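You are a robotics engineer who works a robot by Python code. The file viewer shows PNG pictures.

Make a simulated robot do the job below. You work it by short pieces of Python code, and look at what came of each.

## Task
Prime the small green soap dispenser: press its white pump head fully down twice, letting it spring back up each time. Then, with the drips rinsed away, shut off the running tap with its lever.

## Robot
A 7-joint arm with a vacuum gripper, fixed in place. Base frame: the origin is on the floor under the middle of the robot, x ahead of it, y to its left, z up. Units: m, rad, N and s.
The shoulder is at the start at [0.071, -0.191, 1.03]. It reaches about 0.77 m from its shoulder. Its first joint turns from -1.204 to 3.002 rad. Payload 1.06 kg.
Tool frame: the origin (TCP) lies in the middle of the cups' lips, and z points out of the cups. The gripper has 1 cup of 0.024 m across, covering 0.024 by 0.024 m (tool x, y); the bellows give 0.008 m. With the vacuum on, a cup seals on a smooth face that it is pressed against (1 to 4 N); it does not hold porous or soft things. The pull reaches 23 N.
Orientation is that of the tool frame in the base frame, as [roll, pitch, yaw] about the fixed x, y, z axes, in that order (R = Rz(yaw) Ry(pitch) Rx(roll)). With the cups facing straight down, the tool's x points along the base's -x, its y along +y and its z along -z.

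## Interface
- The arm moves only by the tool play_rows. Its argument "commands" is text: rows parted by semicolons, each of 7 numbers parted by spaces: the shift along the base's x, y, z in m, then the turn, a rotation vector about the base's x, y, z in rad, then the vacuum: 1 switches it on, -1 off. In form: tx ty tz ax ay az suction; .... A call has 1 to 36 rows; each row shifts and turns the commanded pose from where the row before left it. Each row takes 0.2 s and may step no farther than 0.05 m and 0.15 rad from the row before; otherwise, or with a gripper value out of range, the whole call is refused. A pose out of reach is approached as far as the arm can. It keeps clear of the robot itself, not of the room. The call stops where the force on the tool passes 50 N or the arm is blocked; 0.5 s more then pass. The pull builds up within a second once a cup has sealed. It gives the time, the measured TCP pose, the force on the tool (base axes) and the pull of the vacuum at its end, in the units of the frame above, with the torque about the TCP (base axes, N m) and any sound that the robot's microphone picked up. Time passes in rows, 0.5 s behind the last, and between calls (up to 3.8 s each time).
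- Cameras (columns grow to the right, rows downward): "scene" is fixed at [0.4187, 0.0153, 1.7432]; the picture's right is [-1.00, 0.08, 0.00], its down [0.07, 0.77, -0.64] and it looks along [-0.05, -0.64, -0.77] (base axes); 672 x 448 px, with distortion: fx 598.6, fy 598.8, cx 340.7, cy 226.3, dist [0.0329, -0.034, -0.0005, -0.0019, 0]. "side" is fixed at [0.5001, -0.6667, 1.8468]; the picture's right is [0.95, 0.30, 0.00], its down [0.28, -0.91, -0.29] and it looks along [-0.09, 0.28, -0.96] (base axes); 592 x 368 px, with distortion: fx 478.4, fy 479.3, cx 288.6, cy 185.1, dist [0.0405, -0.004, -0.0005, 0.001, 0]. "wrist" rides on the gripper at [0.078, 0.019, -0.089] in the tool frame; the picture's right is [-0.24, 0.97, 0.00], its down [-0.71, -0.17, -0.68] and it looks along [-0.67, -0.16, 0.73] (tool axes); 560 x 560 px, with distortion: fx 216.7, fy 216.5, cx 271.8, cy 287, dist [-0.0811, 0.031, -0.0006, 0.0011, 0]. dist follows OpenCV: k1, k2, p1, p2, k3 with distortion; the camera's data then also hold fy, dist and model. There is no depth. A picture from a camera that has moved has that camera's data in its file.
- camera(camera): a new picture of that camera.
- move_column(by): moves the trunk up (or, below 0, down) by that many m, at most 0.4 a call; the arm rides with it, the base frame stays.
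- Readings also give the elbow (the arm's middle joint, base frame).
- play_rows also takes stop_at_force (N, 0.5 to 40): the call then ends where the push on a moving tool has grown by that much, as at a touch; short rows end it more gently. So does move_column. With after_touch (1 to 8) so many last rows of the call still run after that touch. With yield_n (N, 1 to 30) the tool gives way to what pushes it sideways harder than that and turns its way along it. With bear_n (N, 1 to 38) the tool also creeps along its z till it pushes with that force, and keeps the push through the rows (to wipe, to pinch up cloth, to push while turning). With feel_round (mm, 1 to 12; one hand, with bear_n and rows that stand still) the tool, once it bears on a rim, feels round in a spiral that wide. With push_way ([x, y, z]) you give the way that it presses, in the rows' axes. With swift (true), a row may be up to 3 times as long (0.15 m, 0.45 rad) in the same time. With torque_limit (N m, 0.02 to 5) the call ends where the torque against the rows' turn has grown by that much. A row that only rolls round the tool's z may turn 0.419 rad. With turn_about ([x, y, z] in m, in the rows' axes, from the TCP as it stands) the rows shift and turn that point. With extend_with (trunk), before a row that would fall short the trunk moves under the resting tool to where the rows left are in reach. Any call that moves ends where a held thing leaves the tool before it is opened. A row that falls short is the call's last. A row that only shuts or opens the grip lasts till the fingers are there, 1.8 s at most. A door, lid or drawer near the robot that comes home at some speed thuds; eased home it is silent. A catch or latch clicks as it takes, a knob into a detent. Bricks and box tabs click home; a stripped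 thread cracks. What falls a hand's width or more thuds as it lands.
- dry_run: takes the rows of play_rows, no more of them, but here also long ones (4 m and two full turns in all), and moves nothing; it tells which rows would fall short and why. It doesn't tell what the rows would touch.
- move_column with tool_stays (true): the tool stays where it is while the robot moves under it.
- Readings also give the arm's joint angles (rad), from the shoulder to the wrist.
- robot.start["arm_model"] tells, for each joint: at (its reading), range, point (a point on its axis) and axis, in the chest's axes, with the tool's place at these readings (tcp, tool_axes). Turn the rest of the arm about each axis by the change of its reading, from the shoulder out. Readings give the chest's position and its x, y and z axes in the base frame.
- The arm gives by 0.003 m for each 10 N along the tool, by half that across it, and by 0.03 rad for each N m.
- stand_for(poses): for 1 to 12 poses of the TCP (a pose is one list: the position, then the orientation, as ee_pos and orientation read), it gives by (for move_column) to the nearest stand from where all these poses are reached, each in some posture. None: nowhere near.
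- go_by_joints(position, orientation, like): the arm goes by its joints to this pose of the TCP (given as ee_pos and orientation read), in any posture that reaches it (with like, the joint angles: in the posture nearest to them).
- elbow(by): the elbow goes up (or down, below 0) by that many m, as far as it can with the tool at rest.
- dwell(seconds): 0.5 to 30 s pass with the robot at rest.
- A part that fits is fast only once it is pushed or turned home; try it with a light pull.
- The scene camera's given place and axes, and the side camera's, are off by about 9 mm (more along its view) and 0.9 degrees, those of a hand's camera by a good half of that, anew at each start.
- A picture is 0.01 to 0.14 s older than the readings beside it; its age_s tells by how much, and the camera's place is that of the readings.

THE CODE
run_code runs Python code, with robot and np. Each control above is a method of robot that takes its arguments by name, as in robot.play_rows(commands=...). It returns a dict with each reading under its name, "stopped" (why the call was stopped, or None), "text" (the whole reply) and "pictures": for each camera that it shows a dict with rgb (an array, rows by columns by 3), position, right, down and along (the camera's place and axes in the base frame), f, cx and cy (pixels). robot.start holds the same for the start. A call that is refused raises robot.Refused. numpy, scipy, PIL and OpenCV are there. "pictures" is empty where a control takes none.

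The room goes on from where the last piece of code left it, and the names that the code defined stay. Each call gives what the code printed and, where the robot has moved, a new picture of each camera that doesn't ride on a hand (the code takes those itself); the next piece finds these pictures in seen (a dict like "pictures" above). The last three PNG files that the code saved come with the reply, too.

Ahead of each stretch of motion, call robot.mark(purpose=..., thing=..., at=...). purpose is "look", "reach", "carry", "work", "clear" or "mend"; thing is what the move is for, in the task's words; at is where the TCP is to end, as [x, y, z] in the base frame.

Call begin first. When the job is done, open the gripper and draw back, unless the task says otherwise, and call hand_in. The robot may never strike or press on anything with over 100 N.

Request:
begin()

```text
The code runs in /workdir/runs/start0.
t: 0.0
ee_pos: [0.1937, -0.2711, 1.1578]
orientation: [3.142, 0.002, 3.142]
force: [0.1, -0.4, -0.4]
ft_torque: [-0.01, -0.01, 0.0]
pull: 0.0
joint angles: [1.047, 2.178, 0.307, 1.969, -0.646, 2.011, -2.587]
elbow: [0.0094, -0.4335, 1.2017]
trunk travel left (down, up): [-0.325, 0.167]
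chest position: [0.0541, 0.0001, 1.0407]
chest axes: [[0.8535, 0.0, -0.5212], [0.0, 1.0, 0.0], [0.5212, 0.0, 0.8535]]
at 0 s; pictures: scene, side
```

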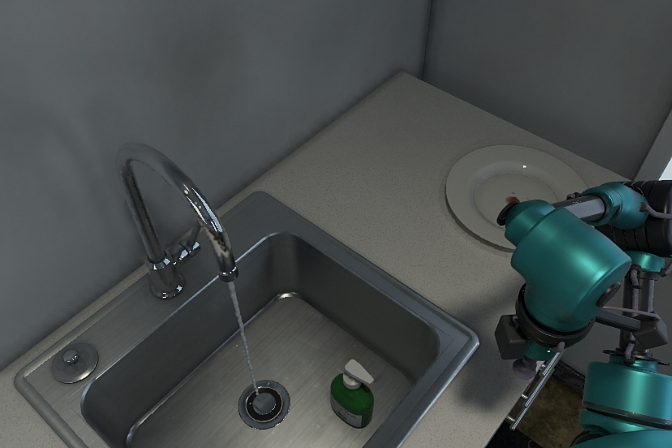

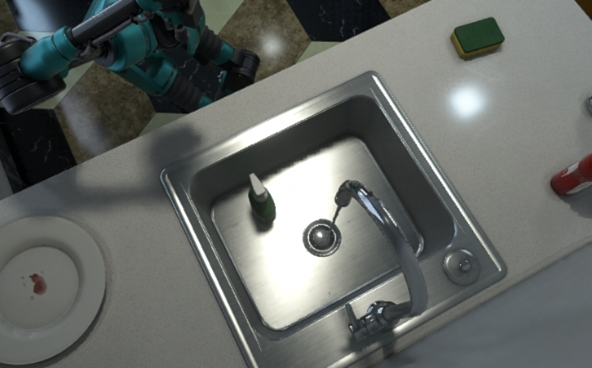

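```python
import cv2, numpy as np, json
from PIL import Image
s=robot.start
print(s.keys())
for k,v in s.items():
    if k not in('pictures',): print(k, v)
for c,p in s['pictures'].items():
    print(c,{k:v for k,v in p.items() if k!='rgb'})
w=robot.camera(camera='wrist')
print(w['text'])
pw=w['pictures']['wrist']
print({k:v for k,v in pw.items() if k!='rgb'})
Image.fromarray(pw['rgb']).resize((1120,1120),Image.LANCZOS).save('w0.png')
def crop(p,x0,y0,x1,y1,sc,name):
    im=Image.fromarray(p['rgb'][y0:y1,x0:x1]).resize(((x1-x0)*sc,(y1-y0)*sc),Image.BICUBIC); im.save(name)
crop(s['pictures']['scene'],100,130,400,448,3,'sc.png')
crop(s['pictures']['side'],220,150,450,368,4,'sd.png')
```

```text
dict_keys(['stopped', 'text', 't', 'ee_pos', 'orientation', 'force', 'ft_torque', 'pull', 'joint angles', 'elbow', 'trunk travel left (down, up)', 'chest position', 'chest axes', 'pictures', 'arm_model'])
stopped None
text t: 0.0
ee_pos: [0.1937, -0.2711, 1.1578]
orientation: [3.142, 0.002, 3.142]
force: [0.1, -0.4, -0.4]
ft_torque: [-0.01, -0.01, 0.0]
pull: 0.0
joint angles: [1.047, 2.178, 0.307, 1.969, -0.646, 2.011, -2.587]
elbow: [0.0094, -0.4335, 1.2017]
trunk travel left (down, up): [-0.325, 0.167]
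chest position: [0.0541, 0.0001, 1.0407]
chest axes: [[0.8535, 0.0, -0.5212], [0.0, 1.0, 0.0], [0.5212, 0.0, 0.8535]]
t 0.0
ee_pos [0.1937, -0.2711, 1.1578]
orientation [3.142, 0.002, 3.142]
force [0.1, -0.4, -0.4]
ft_torque [-0.01, -0.01, 0.0]
pull 0.0
joint angles [1.047, 2.178, 0.307, 1.969, -0.646, 2.011, -2.587]
elbow [0.0094, -0.4335, 1.2017]
trunk travel left (down, up) [-0.325, 0.167]
chest position [0.0541, 0.0001, 1.0407]
chest axes [[0.8535, 0.0, -0.5212], [0.0, 1.0, 0.0], [0.5212, 0.0, 0.8535]]
arm_model {'at': [1.04755, 2.17765, 0.30665, 1.96925, -0.64664, 2.00992, -2.58623], 'range': [[-1.15192, 2.96706], [-0.40143, 2.56563], [-2.56563, 2.56563], [0.03491, 2.51327], [-2.86234, 2.86234], [-2.00713, 2.00713], [-3.00197, 3.00197]], 'point': [[0.02, -0.1244, 0.0], [0.02, -0.1914, 0.0], [-0.0247, -0.2657, 0.0258], [-0.1214, -0.4342, 0.1132], [-0.093, -0.4115, 0.1995], [-0.0377, -0.2707, 0.3279], [-0.0089, -0.2708, 0.281]], 'axis': [[0.0, -1.0, 0.0], [-0.4998, 0.0, -0.8662], [-0.4939, -0.8215, 0.285], [-0.8292, 0.5437, 0.13], [0.4328, 0.4773, 0.7647], [-0.4487, 0.8498, -0.2765], [0.5236, -0.0007, -0.8519]], 'slides': [False, False, False, False, False, False, False], 'tcp': [0.0581, -0.2708, 0.1719], 'tool_axes': [[-0.8519, 0.0002, -0.5236], [0.0005, 1.0, -0.0005], [0.5236, -0.0007, -0.8519]]}
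scene {'position': array([0.4187, 0.0153, 1.7432]), 'right': array([-0.9964,  0.0844,  0.    ]), 'down': array([ 0.065 ,  0.7667, -0.6387]), 'along': array([-0.0539, -0.6364, -0.7695]), 'f': 598.6, 'cx': 340.7, 'cy': 226.3, 'fy': 598.8, 'dist': array([ 0.0329, -0.034 , -0.0005, -0.0019,  0.    ]), 'model': 'radial', 'age_s': 0.112}
wrist {'position': array([ 0.1144, -0.2522,  1.246 ]), 'right': array([2.371e-01, 9.715e-01, 7.000e-04]), 'down': array([ 0.7054, -0.1726,  0.6875]), 'along': array([ 0.668 , -0.1625, -0.7262]), 'f': 216.7, 'cx': 271.8, 'cy': 287.0, 'fy': 216.5, 'dist': array([-0.0811,  0.031 , -0.0006,  0.0011,  0.    ]), 'model': 'radial', 'age_s': 0.049}
side {'position': array([ 0.5001, -0.6667,  1.8468]), 'right': array([0.9549, 0.2968, 0.    ]), 'down': array([ 0.2837, -0.9128, -0.294 ]), 'along': array([-0.0872,  0.2807, -0.9558]), 'f': 478.4, 'cx': 288.6, 'cy': 185.1, 'fy': 479.3, 'dist': array([ 0.0405, -0.004 , -0.0005,  0.001 ,  0.    ]), 'model': 'radial', 'age_s': 0.085}
taken
{'position': array([ 0.1144, -0.2522,  1.246 ]), 'right': array([2.371e-01, 9.715e-01, 7.000e-04]), 'down': array([ 0.7054, -0.1726,  0.6875]), 'along': array([ 0.668 , -0.1625, -0.7262]), 'f': 216.7, 'cx': 271.8, 'cy': 287.0, 'fy': 216.5, 'dist': array([-0.0811,  0.031 , -0.0006,  0.0011,  0.    ]), 'model': 'radial', 'age_s': 0.049}
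at 0 s; pictures: w0.png, sc.png, sd.png
```

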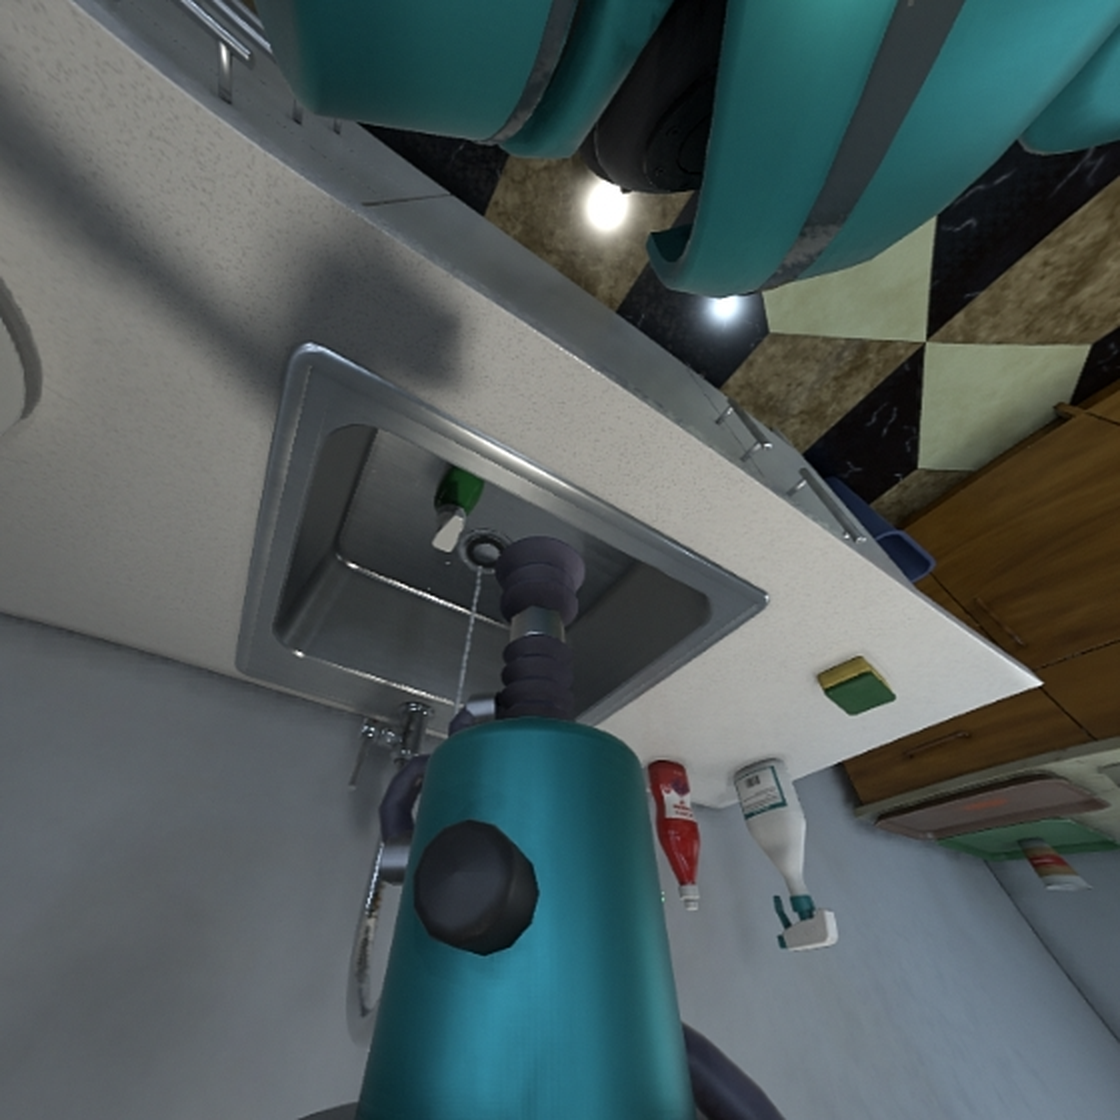

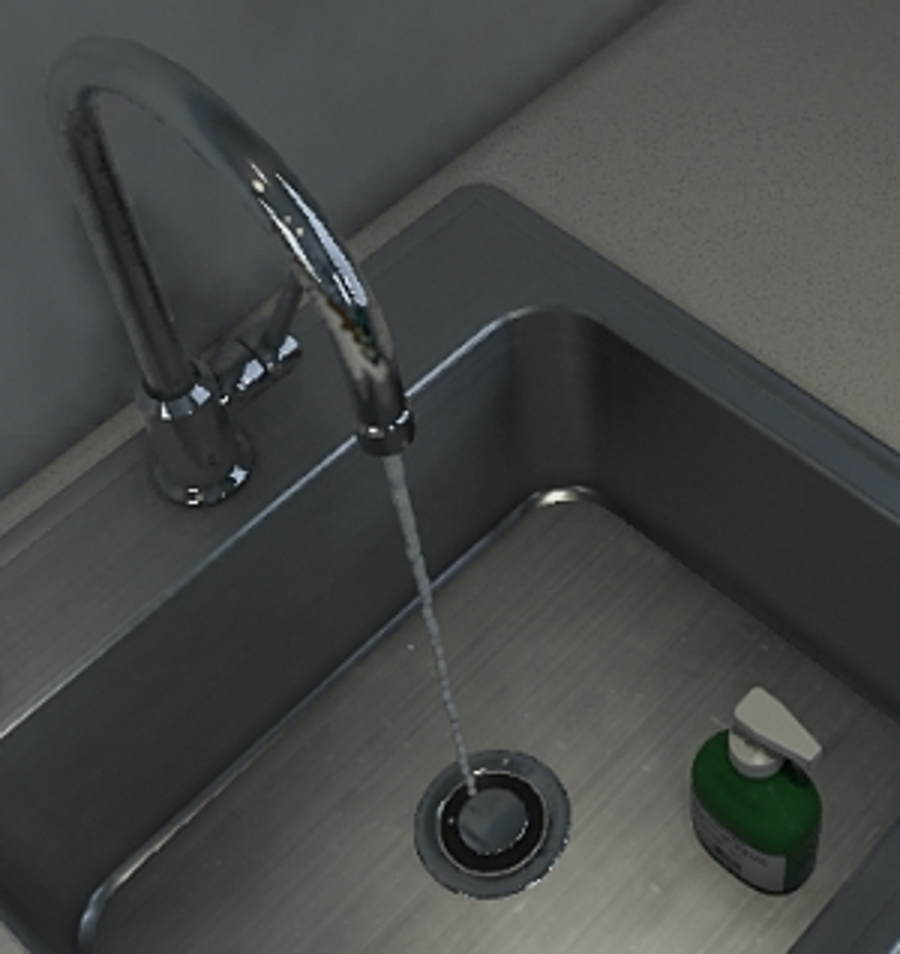

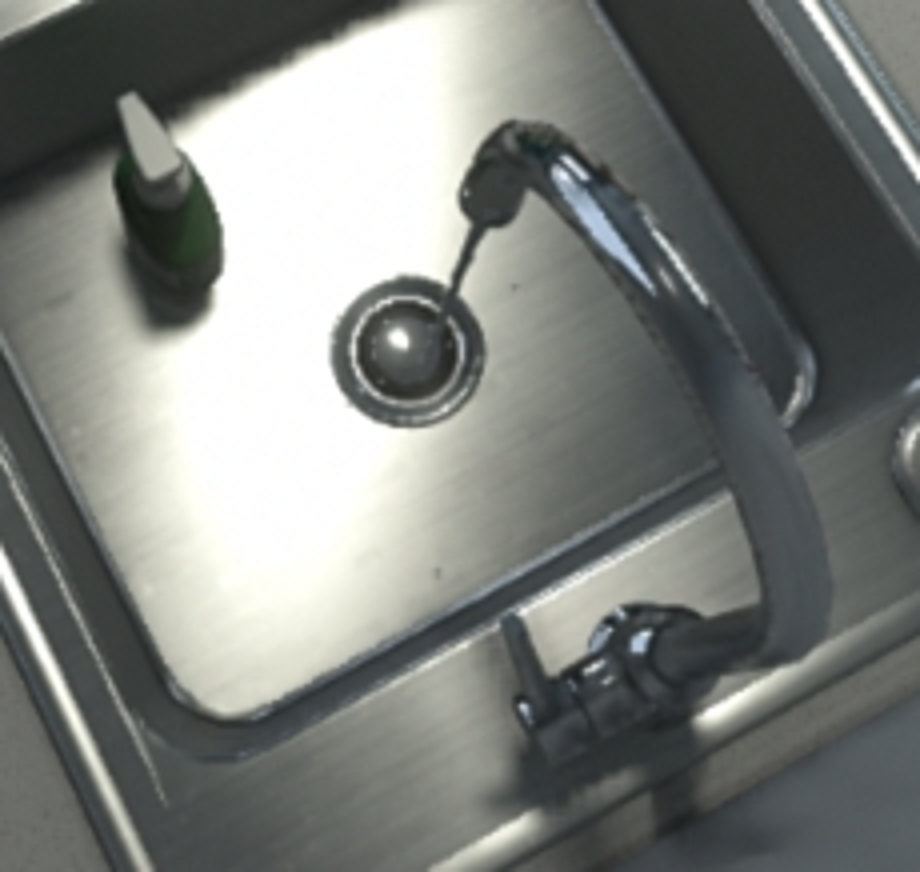

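```python
def avg(cam,n=8):
    ps=[robot.camera(camera=cam)['pictures'][cam] for i in range(n)]
    p=dict(ps[-1]); p['rgb']=np.mean([q['rgb'].astype(float) for q in ps],0)
    return p
def K(p): return np.array([[p['f'],0,p['cx']],[0,p['fy'],p['cy']],[0,0,1.]])
def Rm(p): return np.array([p['right'],p['down'],p['along']])
def ray(p,uv):
    x=cv2.undistortPointsIter(np.array([[uv]],float),K(p),np.array(p['dist'],float),None,None,(cv2.TERM_CRITERIA_COUNT|cv2.TERM_CRITERIA_EPS,50,1e-9))[0,0]
    d=Rm(p).T@np.array([x[0],x[1],1]); return np.array(p['position'],float),d/np.linalg.norm(d)
def proj(p,X):
    X=np.atleast_2d(X); Y=(Rm(p)@(X-p['position']).T).T
    return cv2.projectPoints(Y,np.zeros(3),np.zeros(3),K(p),np.array(p['dist'],float))[0][:,0]
def tri(obs):
    A=np.zeros((3,3));b=np.zeros(3);rs=[ray(p,uv) for p,uv in obs]
    for o,d in rs:
        M=np.eye(3)-np.outer(d,d);A+=M;b+=M@o
    X=np.linalg.solve(A,b)
    return X,[np.linalg.norm(np.cross(X-o,d)) for o,d in rs]
def onz(p,uv,z):
    o,d=ray(p,uv);return o+d*(z-o[2])/d[2]
def crop(p,x0,y0,x1,y1,sc,name=None,gam=0.75,step=10,pts=None):
    a=np.clip(p['rgb'][y0:y1,x0:x1].astype(float)/255,0,1)**gam
    im=cv2.resize((a*255).astype(np.float32),None,fx=sc,fy=sc,interpolation=cv2.INTER_CUBIC)
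    im=np.clip(im,0,255).astype(np.uint8).copy()
    for x in range((x0//step+1)*step,x1,step):
        X=int((x-x0+.5)*sc); cv2.line(im,(X,0),(X,8),(255,255,0),1); cv2.putText(im,str(x),(X-12,20),0,0.4,(255,255,0),1)
    for y in range((y0//step+1)*step,y1,step):
        Y=int((y-y0+.5)*sc); cv2.line(im,(0,Y),(8,Y),(255,255,0),1); cv2.putText(im,str(y),(10,Y+4),0,0.4,(255,255,0),1)
    if pts is not None:
        for u,v in pts: cv2.circle(im,(int((u-x0+.5)*sc),int((v-y0+.5)*sc)),2,(255,0,0),-1)
    if name: Image.fromarray(im).save(name)
    return im
S0=avg('scene');D0=avg('side');W0=avg('wrist')
a=crop(S0,140,215,220,305,10);b=crop(D0,335,280,415,350,10);c=crop(W0,160,335,230,405,10)
Image.fromarray(a).save('a.png');Image.fromarray(b).save('b.png');Image.fromarray(c).save('c.png')
print(robot.camera(camera='scene')['text'])
```

```text
taken
at 0 s; pictures: a.png, b.png, c.png
```

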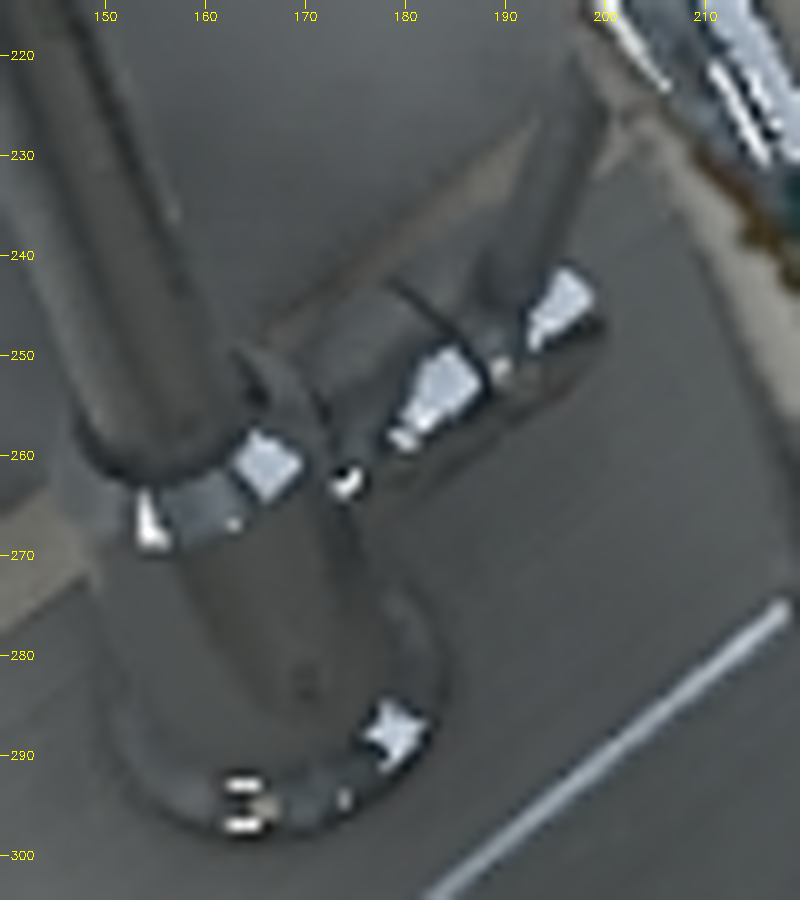

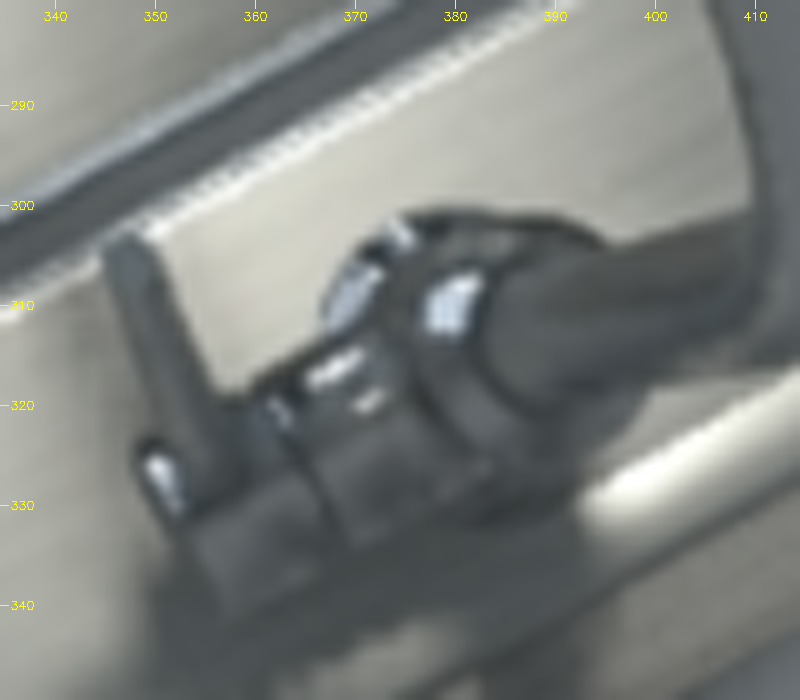

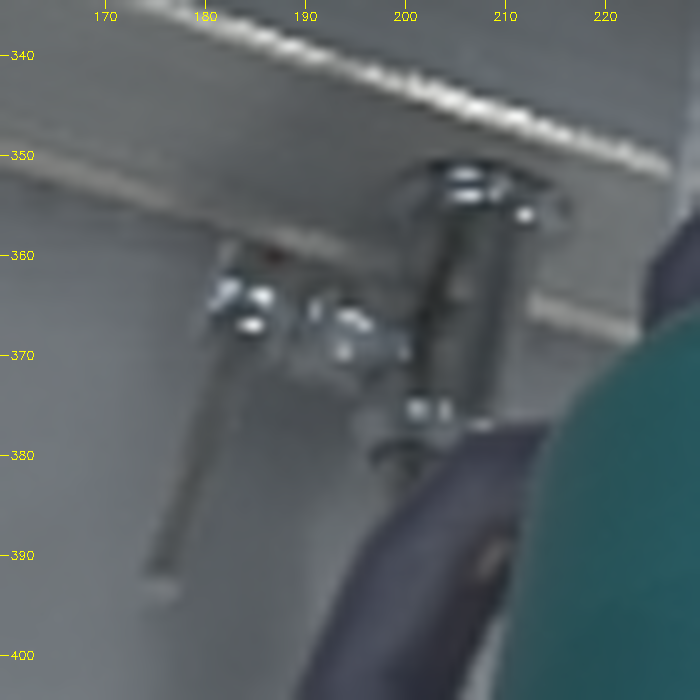

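```python
a=crop(S0,320,350,390,435,10);b=crop(D0,235,165,290,235,12);c=crop(W0,205,225,265,295,12)
Image.fromarray(a).save('a.png');Image.fromarray(b).save('b.png');Image.fromarray(c).save('c.png')
```

```text
at 0 s; pictures: a.png, b.png, c.png
```

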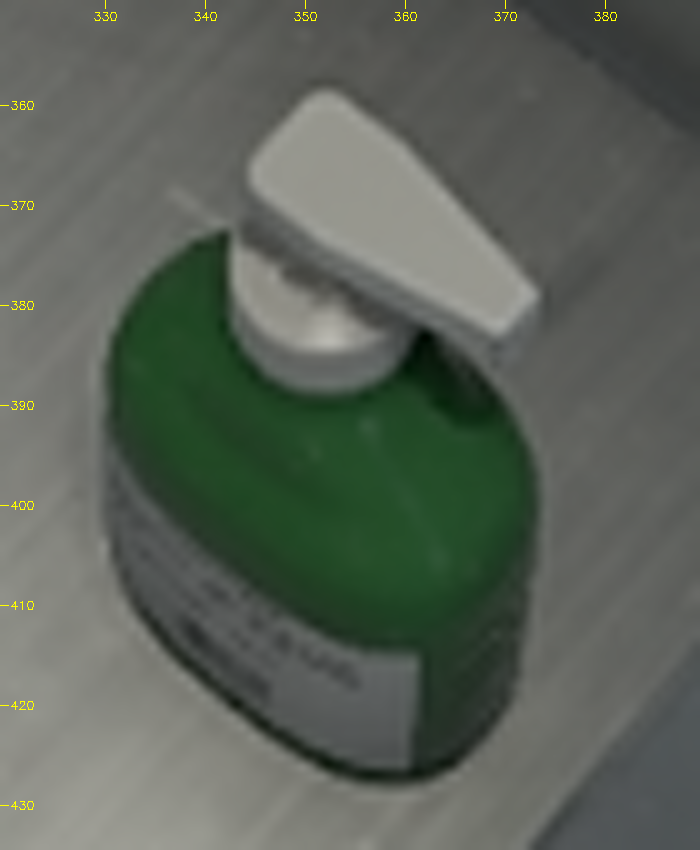

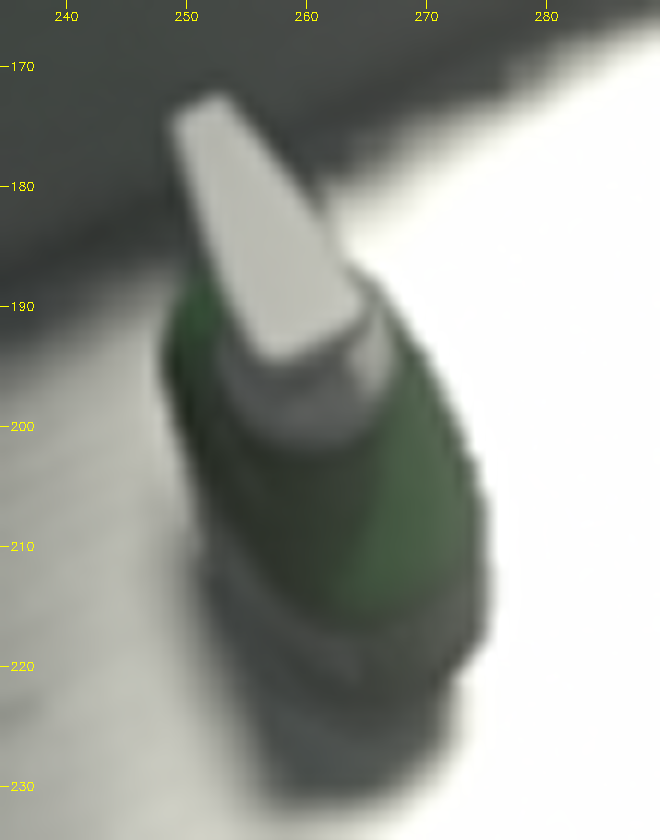

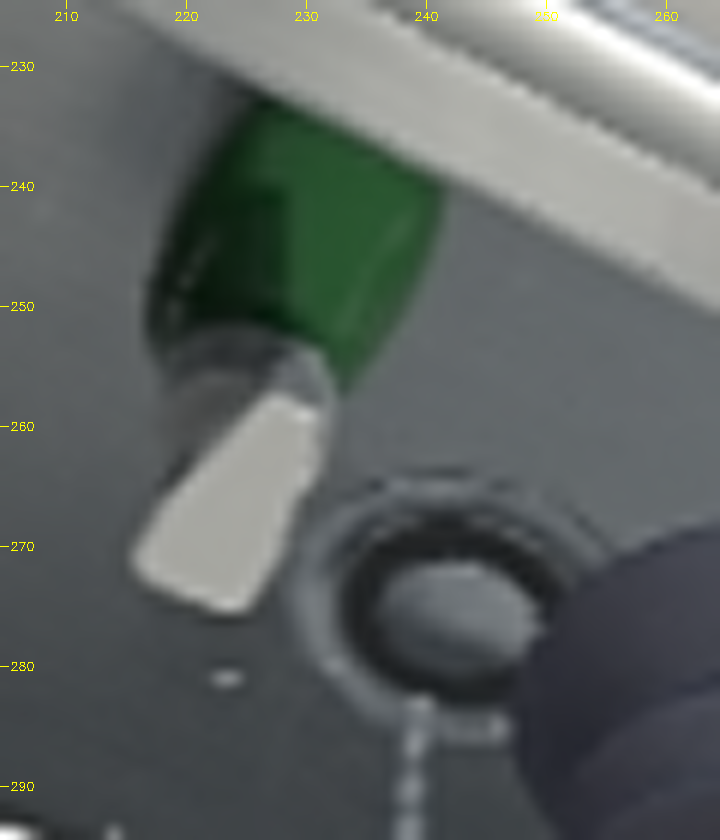

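```python
np.set_printoptions(precision=4,suppress=True)
pts={
'backA':[(352,357.5),(256.3,195.3),(215,271.7)],
'backB':[(343.5,366.3),(265.5,190.3),(224.7,276.2)],
'tipA':[(373.7,379),(248.6,174.2),(227.3,257)],
'tipB':[(369.3,383.3),(253,172),(231.3,258.7)],
'drain':[(264,404.5),(322,237.5),(242,275.5)],
'levtip':[(198,222.5),(347.3,304.5),(175.5,393)],
'levroot':[(190.3,243.5),(355.5,326),(183.5,367)],
'tapbase':[(166.5,283),(382,316),(207.5,355.5)],
}
for k,v in pts.items():
    o=list(zip([S0,D0,W0],v))
    print(k,tri(o)[0],np.array(tri(o)[1]),'SD',tri(o[:2])[0],'SW',tri([o[0],o[2]])[0],'DW',tri(o[1:])[0])
Image.fromarray(crop(S0,0,130,500,448,3,step=20)).save('a.png')
Image.fromarray(crop(D0,140,50,540,368,3,step=20)).save('b.png')
Image.fromarray(crop(W0,100,150,400,400,4,step=20)).save('c.png')
```

```text
backA [ 0.3606 -0.4275  0.8978] [0.0084 0.0043 0.0065] SD [ 0.3591 -0.4255  0.8864] SW [ 0.3638 -0.4284  0.8947] DW [ 0.3578 -0.4307  0.906 ]
backB [ 0.3755 -0.4122  0.8998] [0.0078 0.0042 0.006 ] SD [ 0.3742 -0.4102  0.8891] SW [ 0.3786 -0.4129  0.8969] DW [ 0.3727 -0.4153  0.9074]
tipA [ 0.3314 -0.3889  0.8982] [0.0084 0.0048 0.0064] SD [ 0.3293 -0.3866  0.8868] SW [ 0.3348 -0.3898  0.8944] DW [ 0.3287 -0.3924  0.9071]
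tipB [ 0.3383 -0.3824  0.8978] [0.0083 0.0044 0.0067] SD [ 0.3369 -0.3796  0.8881] SW [ 0.3422 -0.3845  0.892 ] DW [ 0.3352 -0.3858  0.9068]
drain [ 0.5148 -0.4378  0.73  ] [0.0091 0.0031 0.0082] SD [ 0.5149 -0.4352  0.7147] SW [ 0.5177 -0.4386  0.7271] DW [ 0.5111 -0.4417  0.7406]
levtip [ 0.5798 -0.5963  1.0495] [0.0109 0.0023 0.0098] SD [ 0.5829 -0.595   1.037 ] SW [ 0.5823 -0.5977  1.0484] DW [ 0.5752 -0.5994  1.0567]
levroot [ 0.6105 -0.6204  0.9666] [0.0082 0.0016 0.0077] SD [ 0.613  -0.6195  0.9565] SW [ 0.6126 -0.6221  0.9651] DW [ 0.6066 -0.6225  0.9727]
tapbase [ 0.66   -0.5848  0.9083] [0.0068 0.001  0.0065] SD [ 0.6623 -0.5839  0.8984] SW [ 0.6611 -0.5853  0.9077] DW [ 0.657  -0.5869  0.9139]
at 0 s; pictures: a.png, b.png, c.png
```

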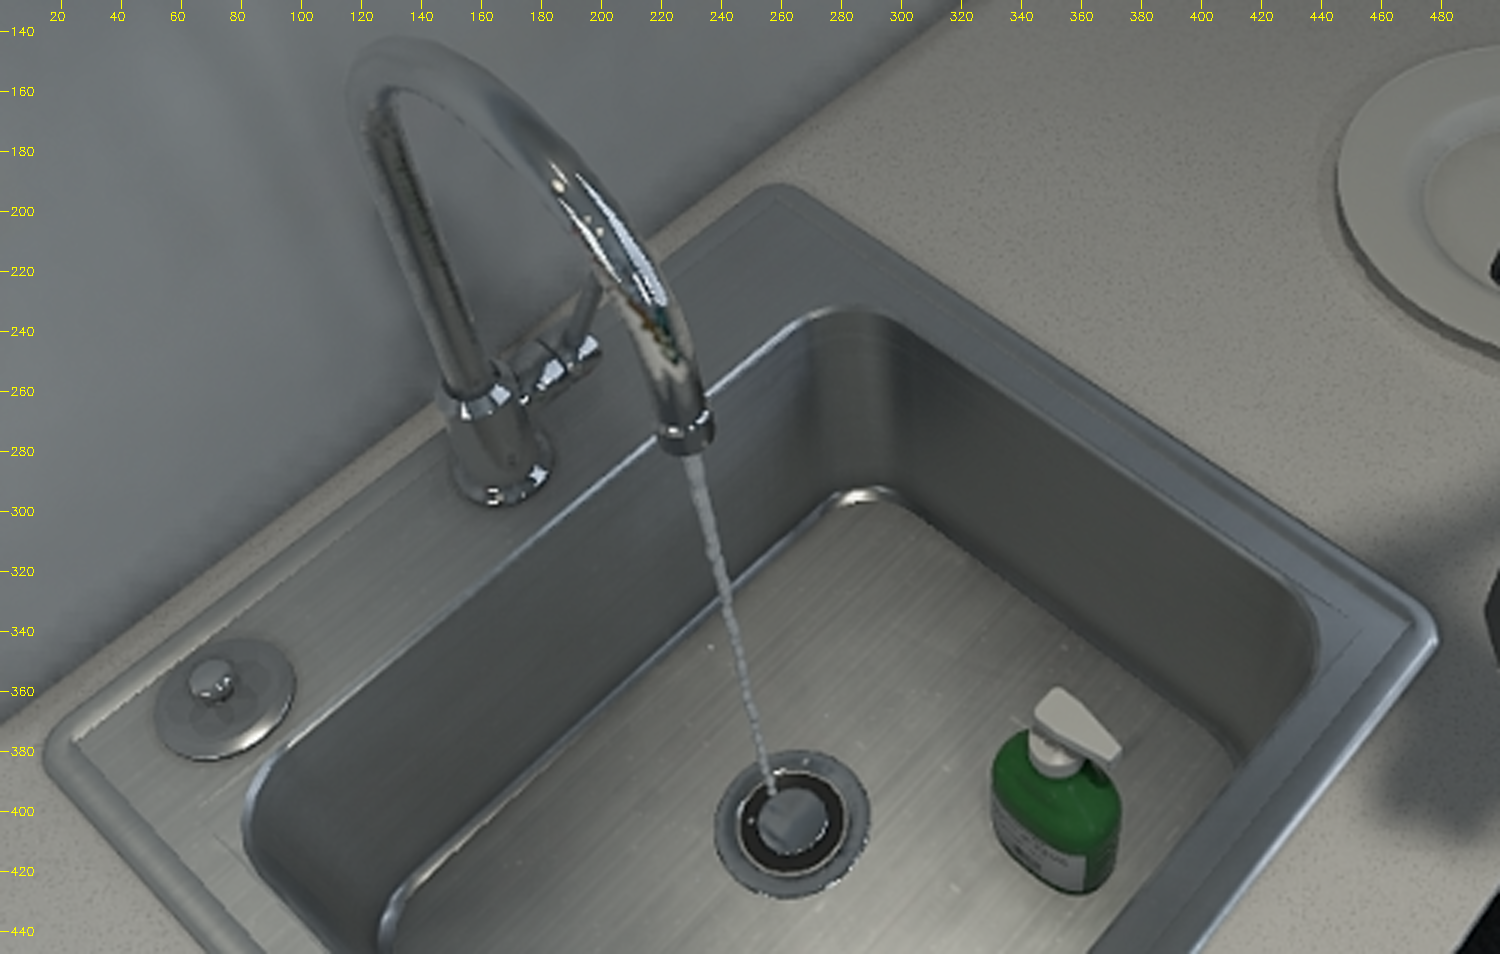

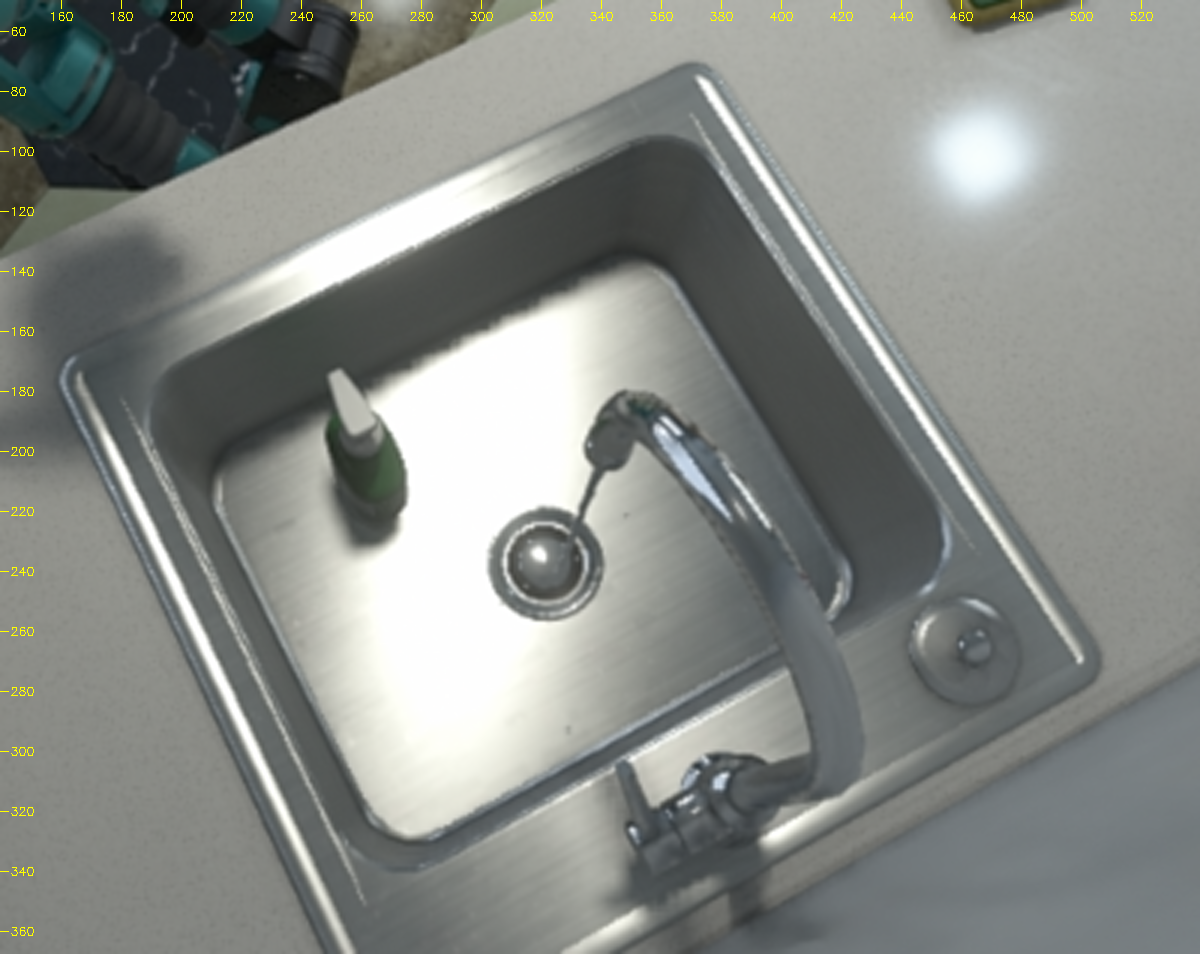

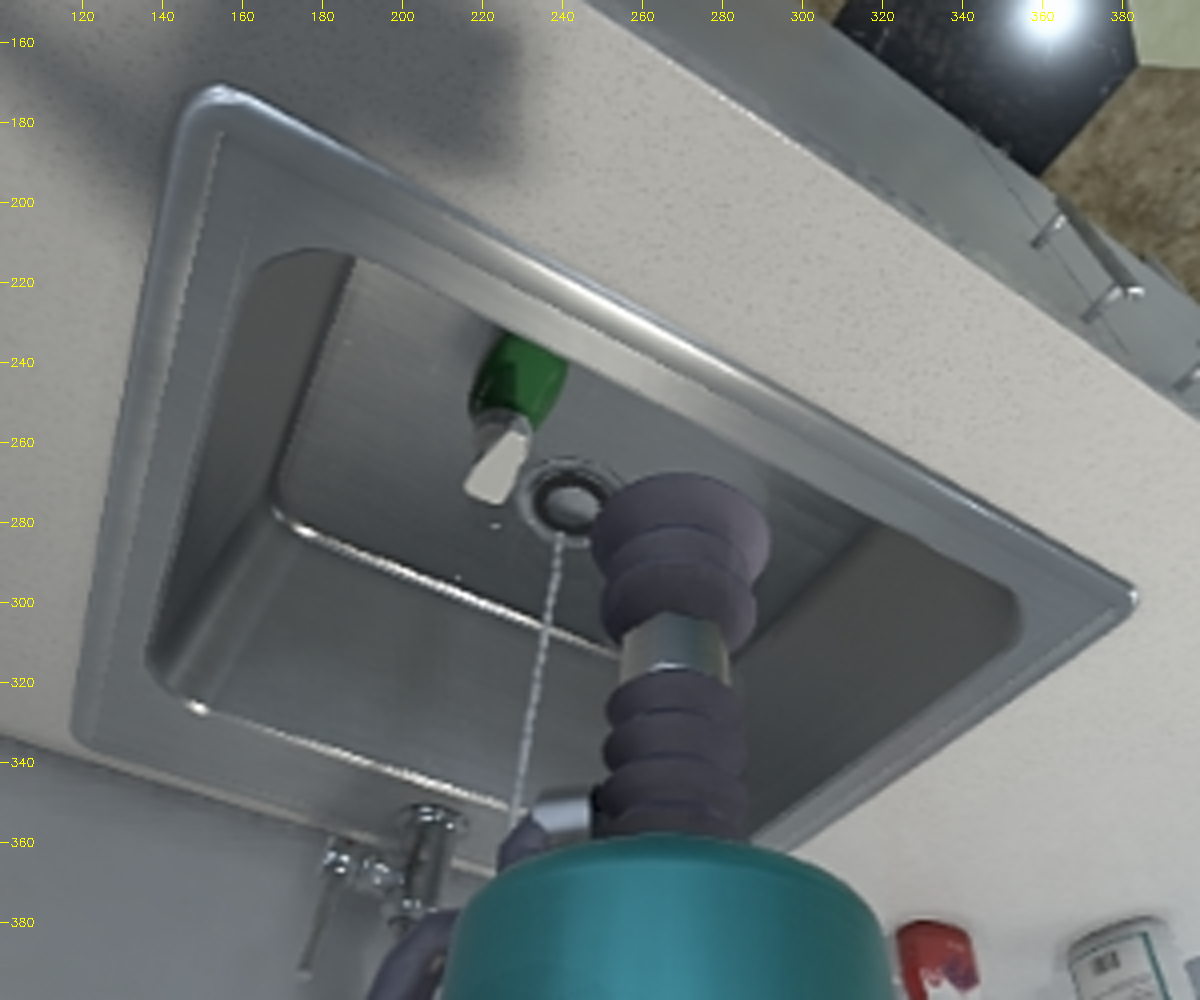

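```python
from scipy.spatial.transform import Rotation as Ro
def Rt(r): return Ro.from_euler('xyz',r['orientation']).as_matrix()
def circ(r,rad,z,n=24):
    t=np.linspace(0,2*np.pi,n,endpoint=False)
    return np.array(r['ee_pos'])+(Rt(r)@np.c_[rad*np.cos(t),rad*np.sin(t),np.full(n,z)].T).T
r0=robot.start
crop(W0,230,250,310,370,9,'a.png',pts=proj(W0,circ(r0,0.012,0)))
crop(S0,485,290,585,400,9,'b.png',pts=proj(S0,circ(r0,0.012,0)))
crop(D0,0,0,160,130,7,'c.png',pts=proj(D0,circ(r0,0.012,0)))
```

```text
at 0 s; pictures: a.png, b.png, c.png
```

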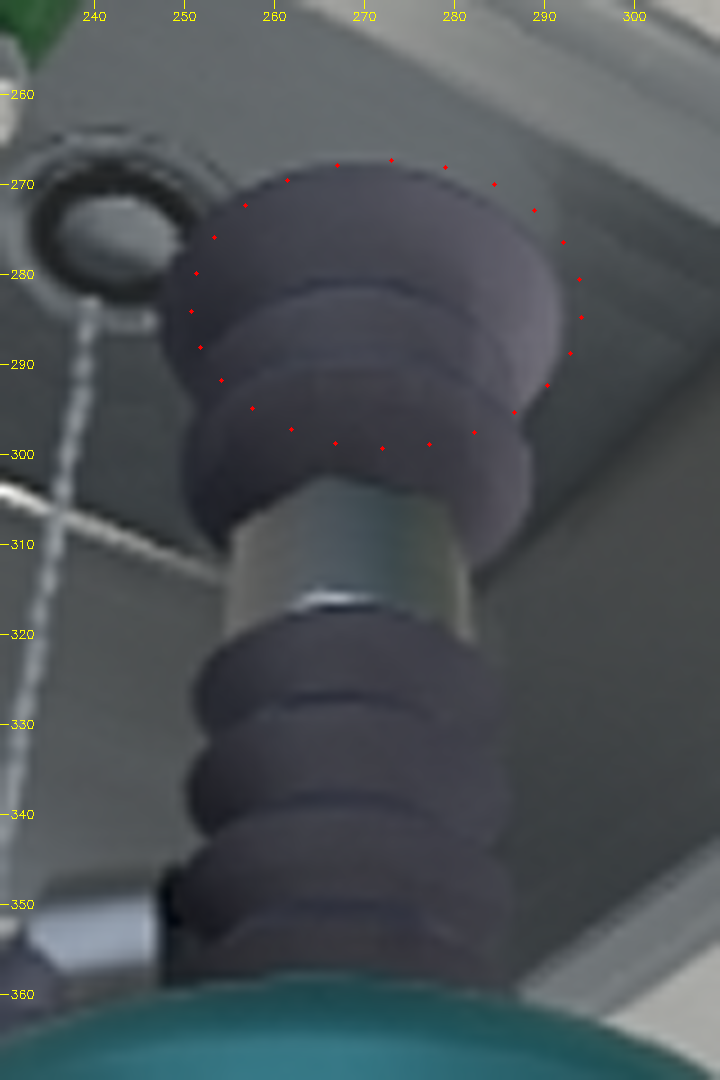

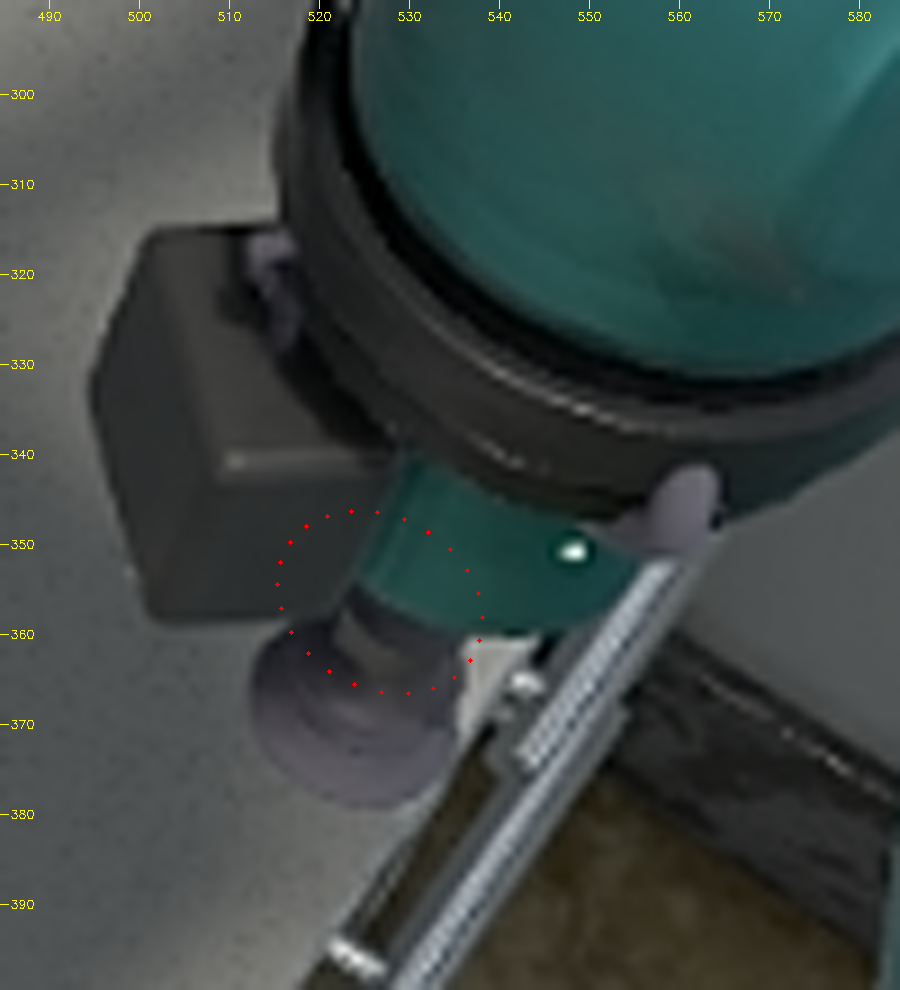

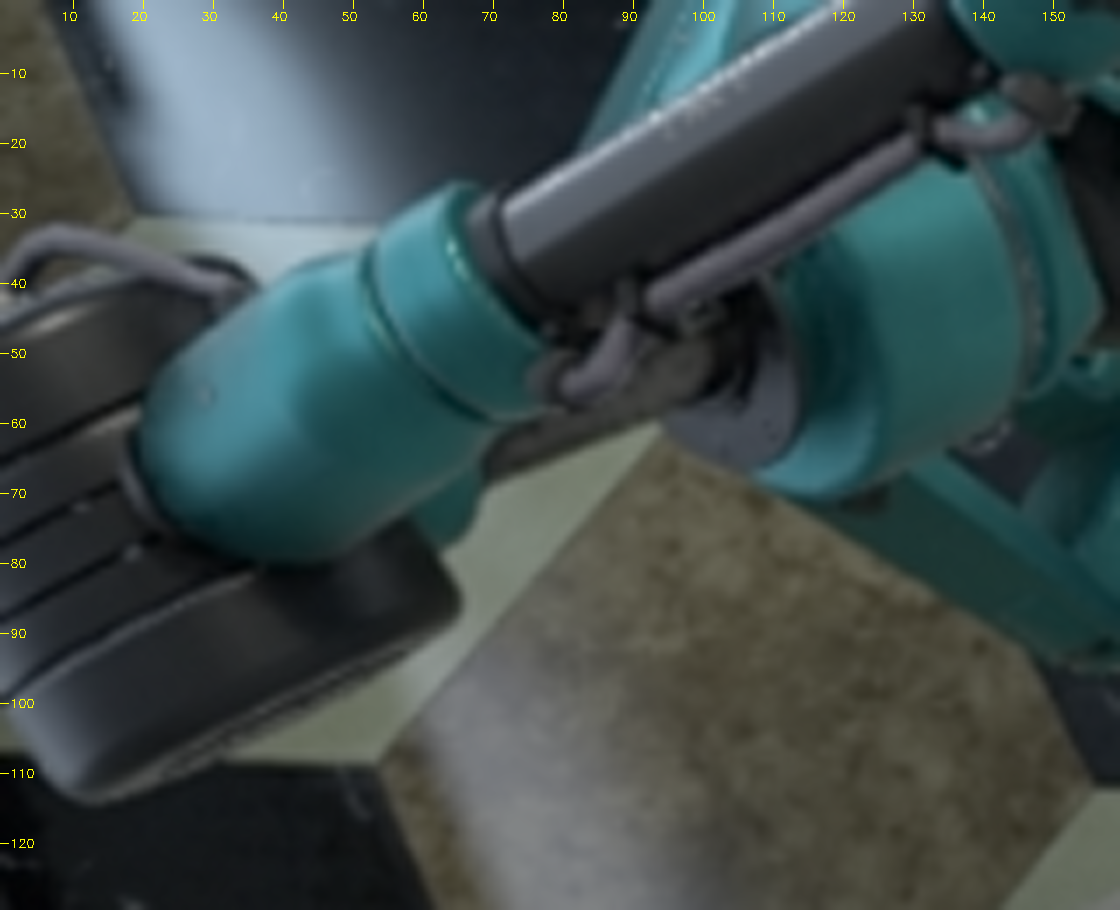

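```python
from scipy.optimize import least_squares
def corr(p,c):
    # c: 3 shift, 3 rot in camera axes
    q=dict(p);R=Rm(p)
    q['position']=np.array(p['position'])+R.T@c[:3]
    R2=Ro.from_rotvec(c[3:]).as_matrix().T@R
    q['right'],q['down'],q['along']=R2
    return q
cams={'S0':('S',S0),'D0':('D',D0),'W0':('W',W0)}
obs={k:dict(zip(['S0','D0','W0'],[(*uv,s) for uv,s in zip(v,[0.5]*3 if k[:3] in('bac','tip') else [1.0]*3)])) for k,v in pts.items()}
obs['cornerFL']={'S0':(479,342.5,1.5),'D0':(160,171,1.5),'W0':(150.5,171.5,1.5)}
obs['cornerFR']={'D0':(375,70.5,1.5),'W0':(384.3,298.5,1.5)}
obs['cornerBL']={'S0':(259,190.5,1.5),'W0':(118,334,1.5)}
obs['cornerBR']={'S0':(14,381.5,1.5),'D0':(506,274,1.5)}
obs['knob']={'S0':(70,355,1),'D0':(465,265.5,1)}
obs['outlet']={'S0':(229.5,277,1.5),'D0':(341.5,199.5,1.5)}
cupW=proj(W0,r0['ee_pos'])[0]+np.array([-2.9,0.5])
known=[('S0',np.array(r0['ee_pos']),(523.8,368.7),0.7),('W0',np.array(r0['ee_pos']),cupW,0.5)]
flat=[['cornerFL','cornerFR','cornerBL','cornerBR'],['backA','backB','tipA','tipB']]
def BA(verbose=True):
    names=list(obs)
    X0=[tri([(cams[c][1],o[:2]) for c,o in obs[n].items()])[0] for n in names]
    def un(x): return {'S':x[0:6],'D':x[6:12],'W':x[12:18]},dict(zip(names,x[18:].reshape(-1,3)))
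    sig=np.r_[[.005,.005,.008],[.009]*3,[.005,.005,.008],[.009]*3,[.003,.003,.004],[.005]*3]
    def res(x):
        C,P=un(x);cc={k:corr(p,C[t]) for k,(t,p) in cams.items()}
        r=list(x[:18]/sig)
        for n in names:
            for c,o in obs[n].items(): r+=list((proj(cc[c],P[n])[0]-o[:2])/o[2])
        for c,X,uv,s in known: r+=list((proj(cc[c],X)[0]-uv)/s)
        for f in flat:
            z=np.array([P[n][2] for n in f]); r+=list((z-z.mean())/0.001)
        for fn in extra: r+=list(fn(P))
        return np.array(r)
    so=least_squares(res,np.r_[np.zeros(18),np.ravel(X0)],x_scale=0.01)
    C,P=un(so.x);cov=np.linalg.inv(so.jac.T@so.jac);sd=np.sqrt(np.diag(cov))[18:].reshape(-1,3)
    cc={k:corr(p,C[t]) for k,(t,p) in cams.items()}
    if verbose:
        print('cost',so.cost,C)
        for n,s in zip(names,sd): print(n,P[n],s,{c:np.round(proj(cc[c],P[n])[0]-o[:2],1).tolist() for c,o in obs[n].items()})
    return C,P,cc
extra=[]
C,P,cc=BA()
e=P['cornerFR']-P['cornerFL'];f=P['cornerBL']-P['cornerFL'];print(e,f,np.degrees(np.arctan2(e[1],e[0])),np.degrees(np.arctan2(f[1],f[0])))
```

```text
cost 12.35119930176136 {'S': array([ 0.0022, -0.0085,  0.0003,  0.0066,  0.0019,  0.0002]), 'D': array([0.0004, 0.0017, 0.0043, 0.001 , 0.0009, 0.0024]), 'W': array([ 0.0017, -0.0006, -0.0003, -0.0027, -0.0014, -0.0044])}
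backA [ 0.3593 -0.4305  0.9064] [0.002  0.0021 0.0034] {'S0': [0.0, 0.0], 'D0': [0.1, -0.2], 'W0': [-0.2, 0.1]}
backB [ 0.3741 -0.4157  0.9073] [0.002  0.0021 0.0034] {'S0': [-0.1, 0.5], 'D0': [-0.0, 0.1], 'W0': [-0.5, -0.1]}
tipA [ 0.3302 -0.3921  0.9066] [0.0018 0.0019 0.0034] {'S0': [-0.1, -0.0], 'D0': [0.2, -0.2], 'W0': [-0.3, -0.1]}
tipB [ 0.3372 -0.3858  0.9064] [0.0018 0.0019 0.0034] {'S0': [0.2, 0.0], 'D0': [-0.0, 0.1], 'W0': [0.1, 0.3]}
drain [ 0.5115 -0.4408  0.7405] [0.0036 0.0031 0.0065] {'S0': [-0.4, -0.3], 'D0': [-0.4, -0.1], 'W0': [0.4, -0.4]}
levtip [ 0.5779 -0.5977  1.0572] [0.0035 0.0034 0.0033] {'S0': [1.1, -0.8], 'D0': [0.6, 0.4], 'W0': [1.6, -0.1]}
levroot [ 0.6075 -0.6215  0.9764] [0.0039 0.0038 0.0041] {'S0': [0.3, 0.4], 'D0': [-0.1, 0.4], 'W0': [0.4, 0.7]}
tapbase [ 0.6559 -0.5867  0.9188] [0.0044 0.0038 0.0047] {'S0': [-0.4, 0.6], 'D0': [-0.7, 0.2], 'W0': [-0.3, 0.7]}
cornerFL [ 0.1564 -0.4416  0.9087] [0.002  0.0028 0.0044] {'S0': [0.3, -1.9], 'D0': [0.7, 0.8], 'W0': [1.7, -1.2]}
cornerFR [ 0.5202 -0.0841  0.9086] [0.0044 0.0037 0.0044] {'D0': [0.2, -0.1], 'W0': [-0.2, -0.4]}
cornerBL [ 0.5035 -0.7982  0.9086] [0.0045 0.0069 0.0045] {'S0': [-0.1, -0.0], 'W0': [-0.0, -0.3]}
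cornerBR [ 0.8661 -0.4364  0.9084] [0.0063 0.0038 0.0045] {'S0': [-0.0, -1.0], 'D0': [0.4, -1.2]}
knob [ 0.7782 -0.4539  0.9403] [0.0053 0.0034 0.0051] {'S0': [-0.3, -0.0], 'D0': [-0.4, -0.0]}
outlet [ 0.5203 -0.4502  1.1135] [0.003  0.0029 0.0041] {'S0': [-0.5, 0.1], 'D0': [-0.6, -0.1]}
[ 0.3638  0.3575 -0.0001] [ 0.3471 -0.3566 -0.0001] 44.50021684419044 -45.77139906958914
at 0 s; pictures: none, as the robot has not moved
```

```python
bm=(P['backA']+P['backB'])/2;tm=(P['tipA']+P['tipB'])/2
nd=(tm-bm);nd[2]=0;nd/=np.linalg.norm(nd)
ax=bm+0.0115*nd;print(bm,tm,nd,ax)
def hc(c,rad,n=24):
    t=np.linspace(0,2*np.pi,n,endpoint=False);return np.array(c)+np.c_[rad*np.cos(t),rad*np.sin(t),0*t]
X=np.vstack([ax,hc(ax-[0,0,0.024],0.0145),hc(ax-[0,0,0.036],0.0145)])
a=crop(cc['S0'],320,350,390,410,9,pts=proj(cc['S0'],X));b=crop(cc['D0'],235,165,290,225,9,pts=proj(cc['D0'],X));c=crop(cc['W0'],205,230,255,290,9,pts=proj(cc['W0'],X))
Image.fromarray(np.hstack([a,b,c])).save('a.png')
def rows_from(path,rots=None,vac=-1):
    path=np.array(path);out=[]
    for i in range(1,len(path)):
        d=path[i]-path[i-1]
        rv=np.zeros(3) if rots is None else (rots[i]*rots[i-1].inv()).as_rotvec()
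        assert np.linalg.norm(d)<=0.05 and np.linalg.norm(rv)<=0.15,(i,d,rv)
        out.append(' '.join('%.5f'%v for v in np.r_[d,rv])+' %d'%vac)
    return '; '.join(out)
def ease(n): 
    t=np.linspace(0,1,n+1);return 0.5-0.5*np.cos(np.pi*t)
def bez(cp,s):
    cp=np.array(cp,float)
    def B(t):
        q=cp.copy()
        while len(q)>1:q=q[:-1]*(1-t)+q[1:]*t
        return q[0]
    tt=np.linspace(0,1,400);pp=np.array([B(t) for t in tt]);L=np.r_[0,np.cumsum(np.linalg.norm(np.diff(pp,axis=0),axis=1))]
    return np.array([B(np.interp(x*L[-1],L,tt)) for x in s])
p0=np.array(r0['ee_pos']);pre=np.array([ax[0],ax[1],0.955])
path=bez([p0,[ax[0],ax[1],1.08],pre],ease(12))
cmd=rows_from(path)
print(robot.dry_run(commands=cmd+'; 0 0 -0.045 0 0 0 -1; 0 0 -0.04 0 0 0 -1')['text'])
```

```text
[ 0.3667 -0.4231  0.9068] [ 0.3337 -0.3889  0.9065] [-0.6946  0.7194  0.    ] [ 0.3587 -0.4148  0.9068]
every row is in reach
at 0 s; pictures: scene, side, a.png
```

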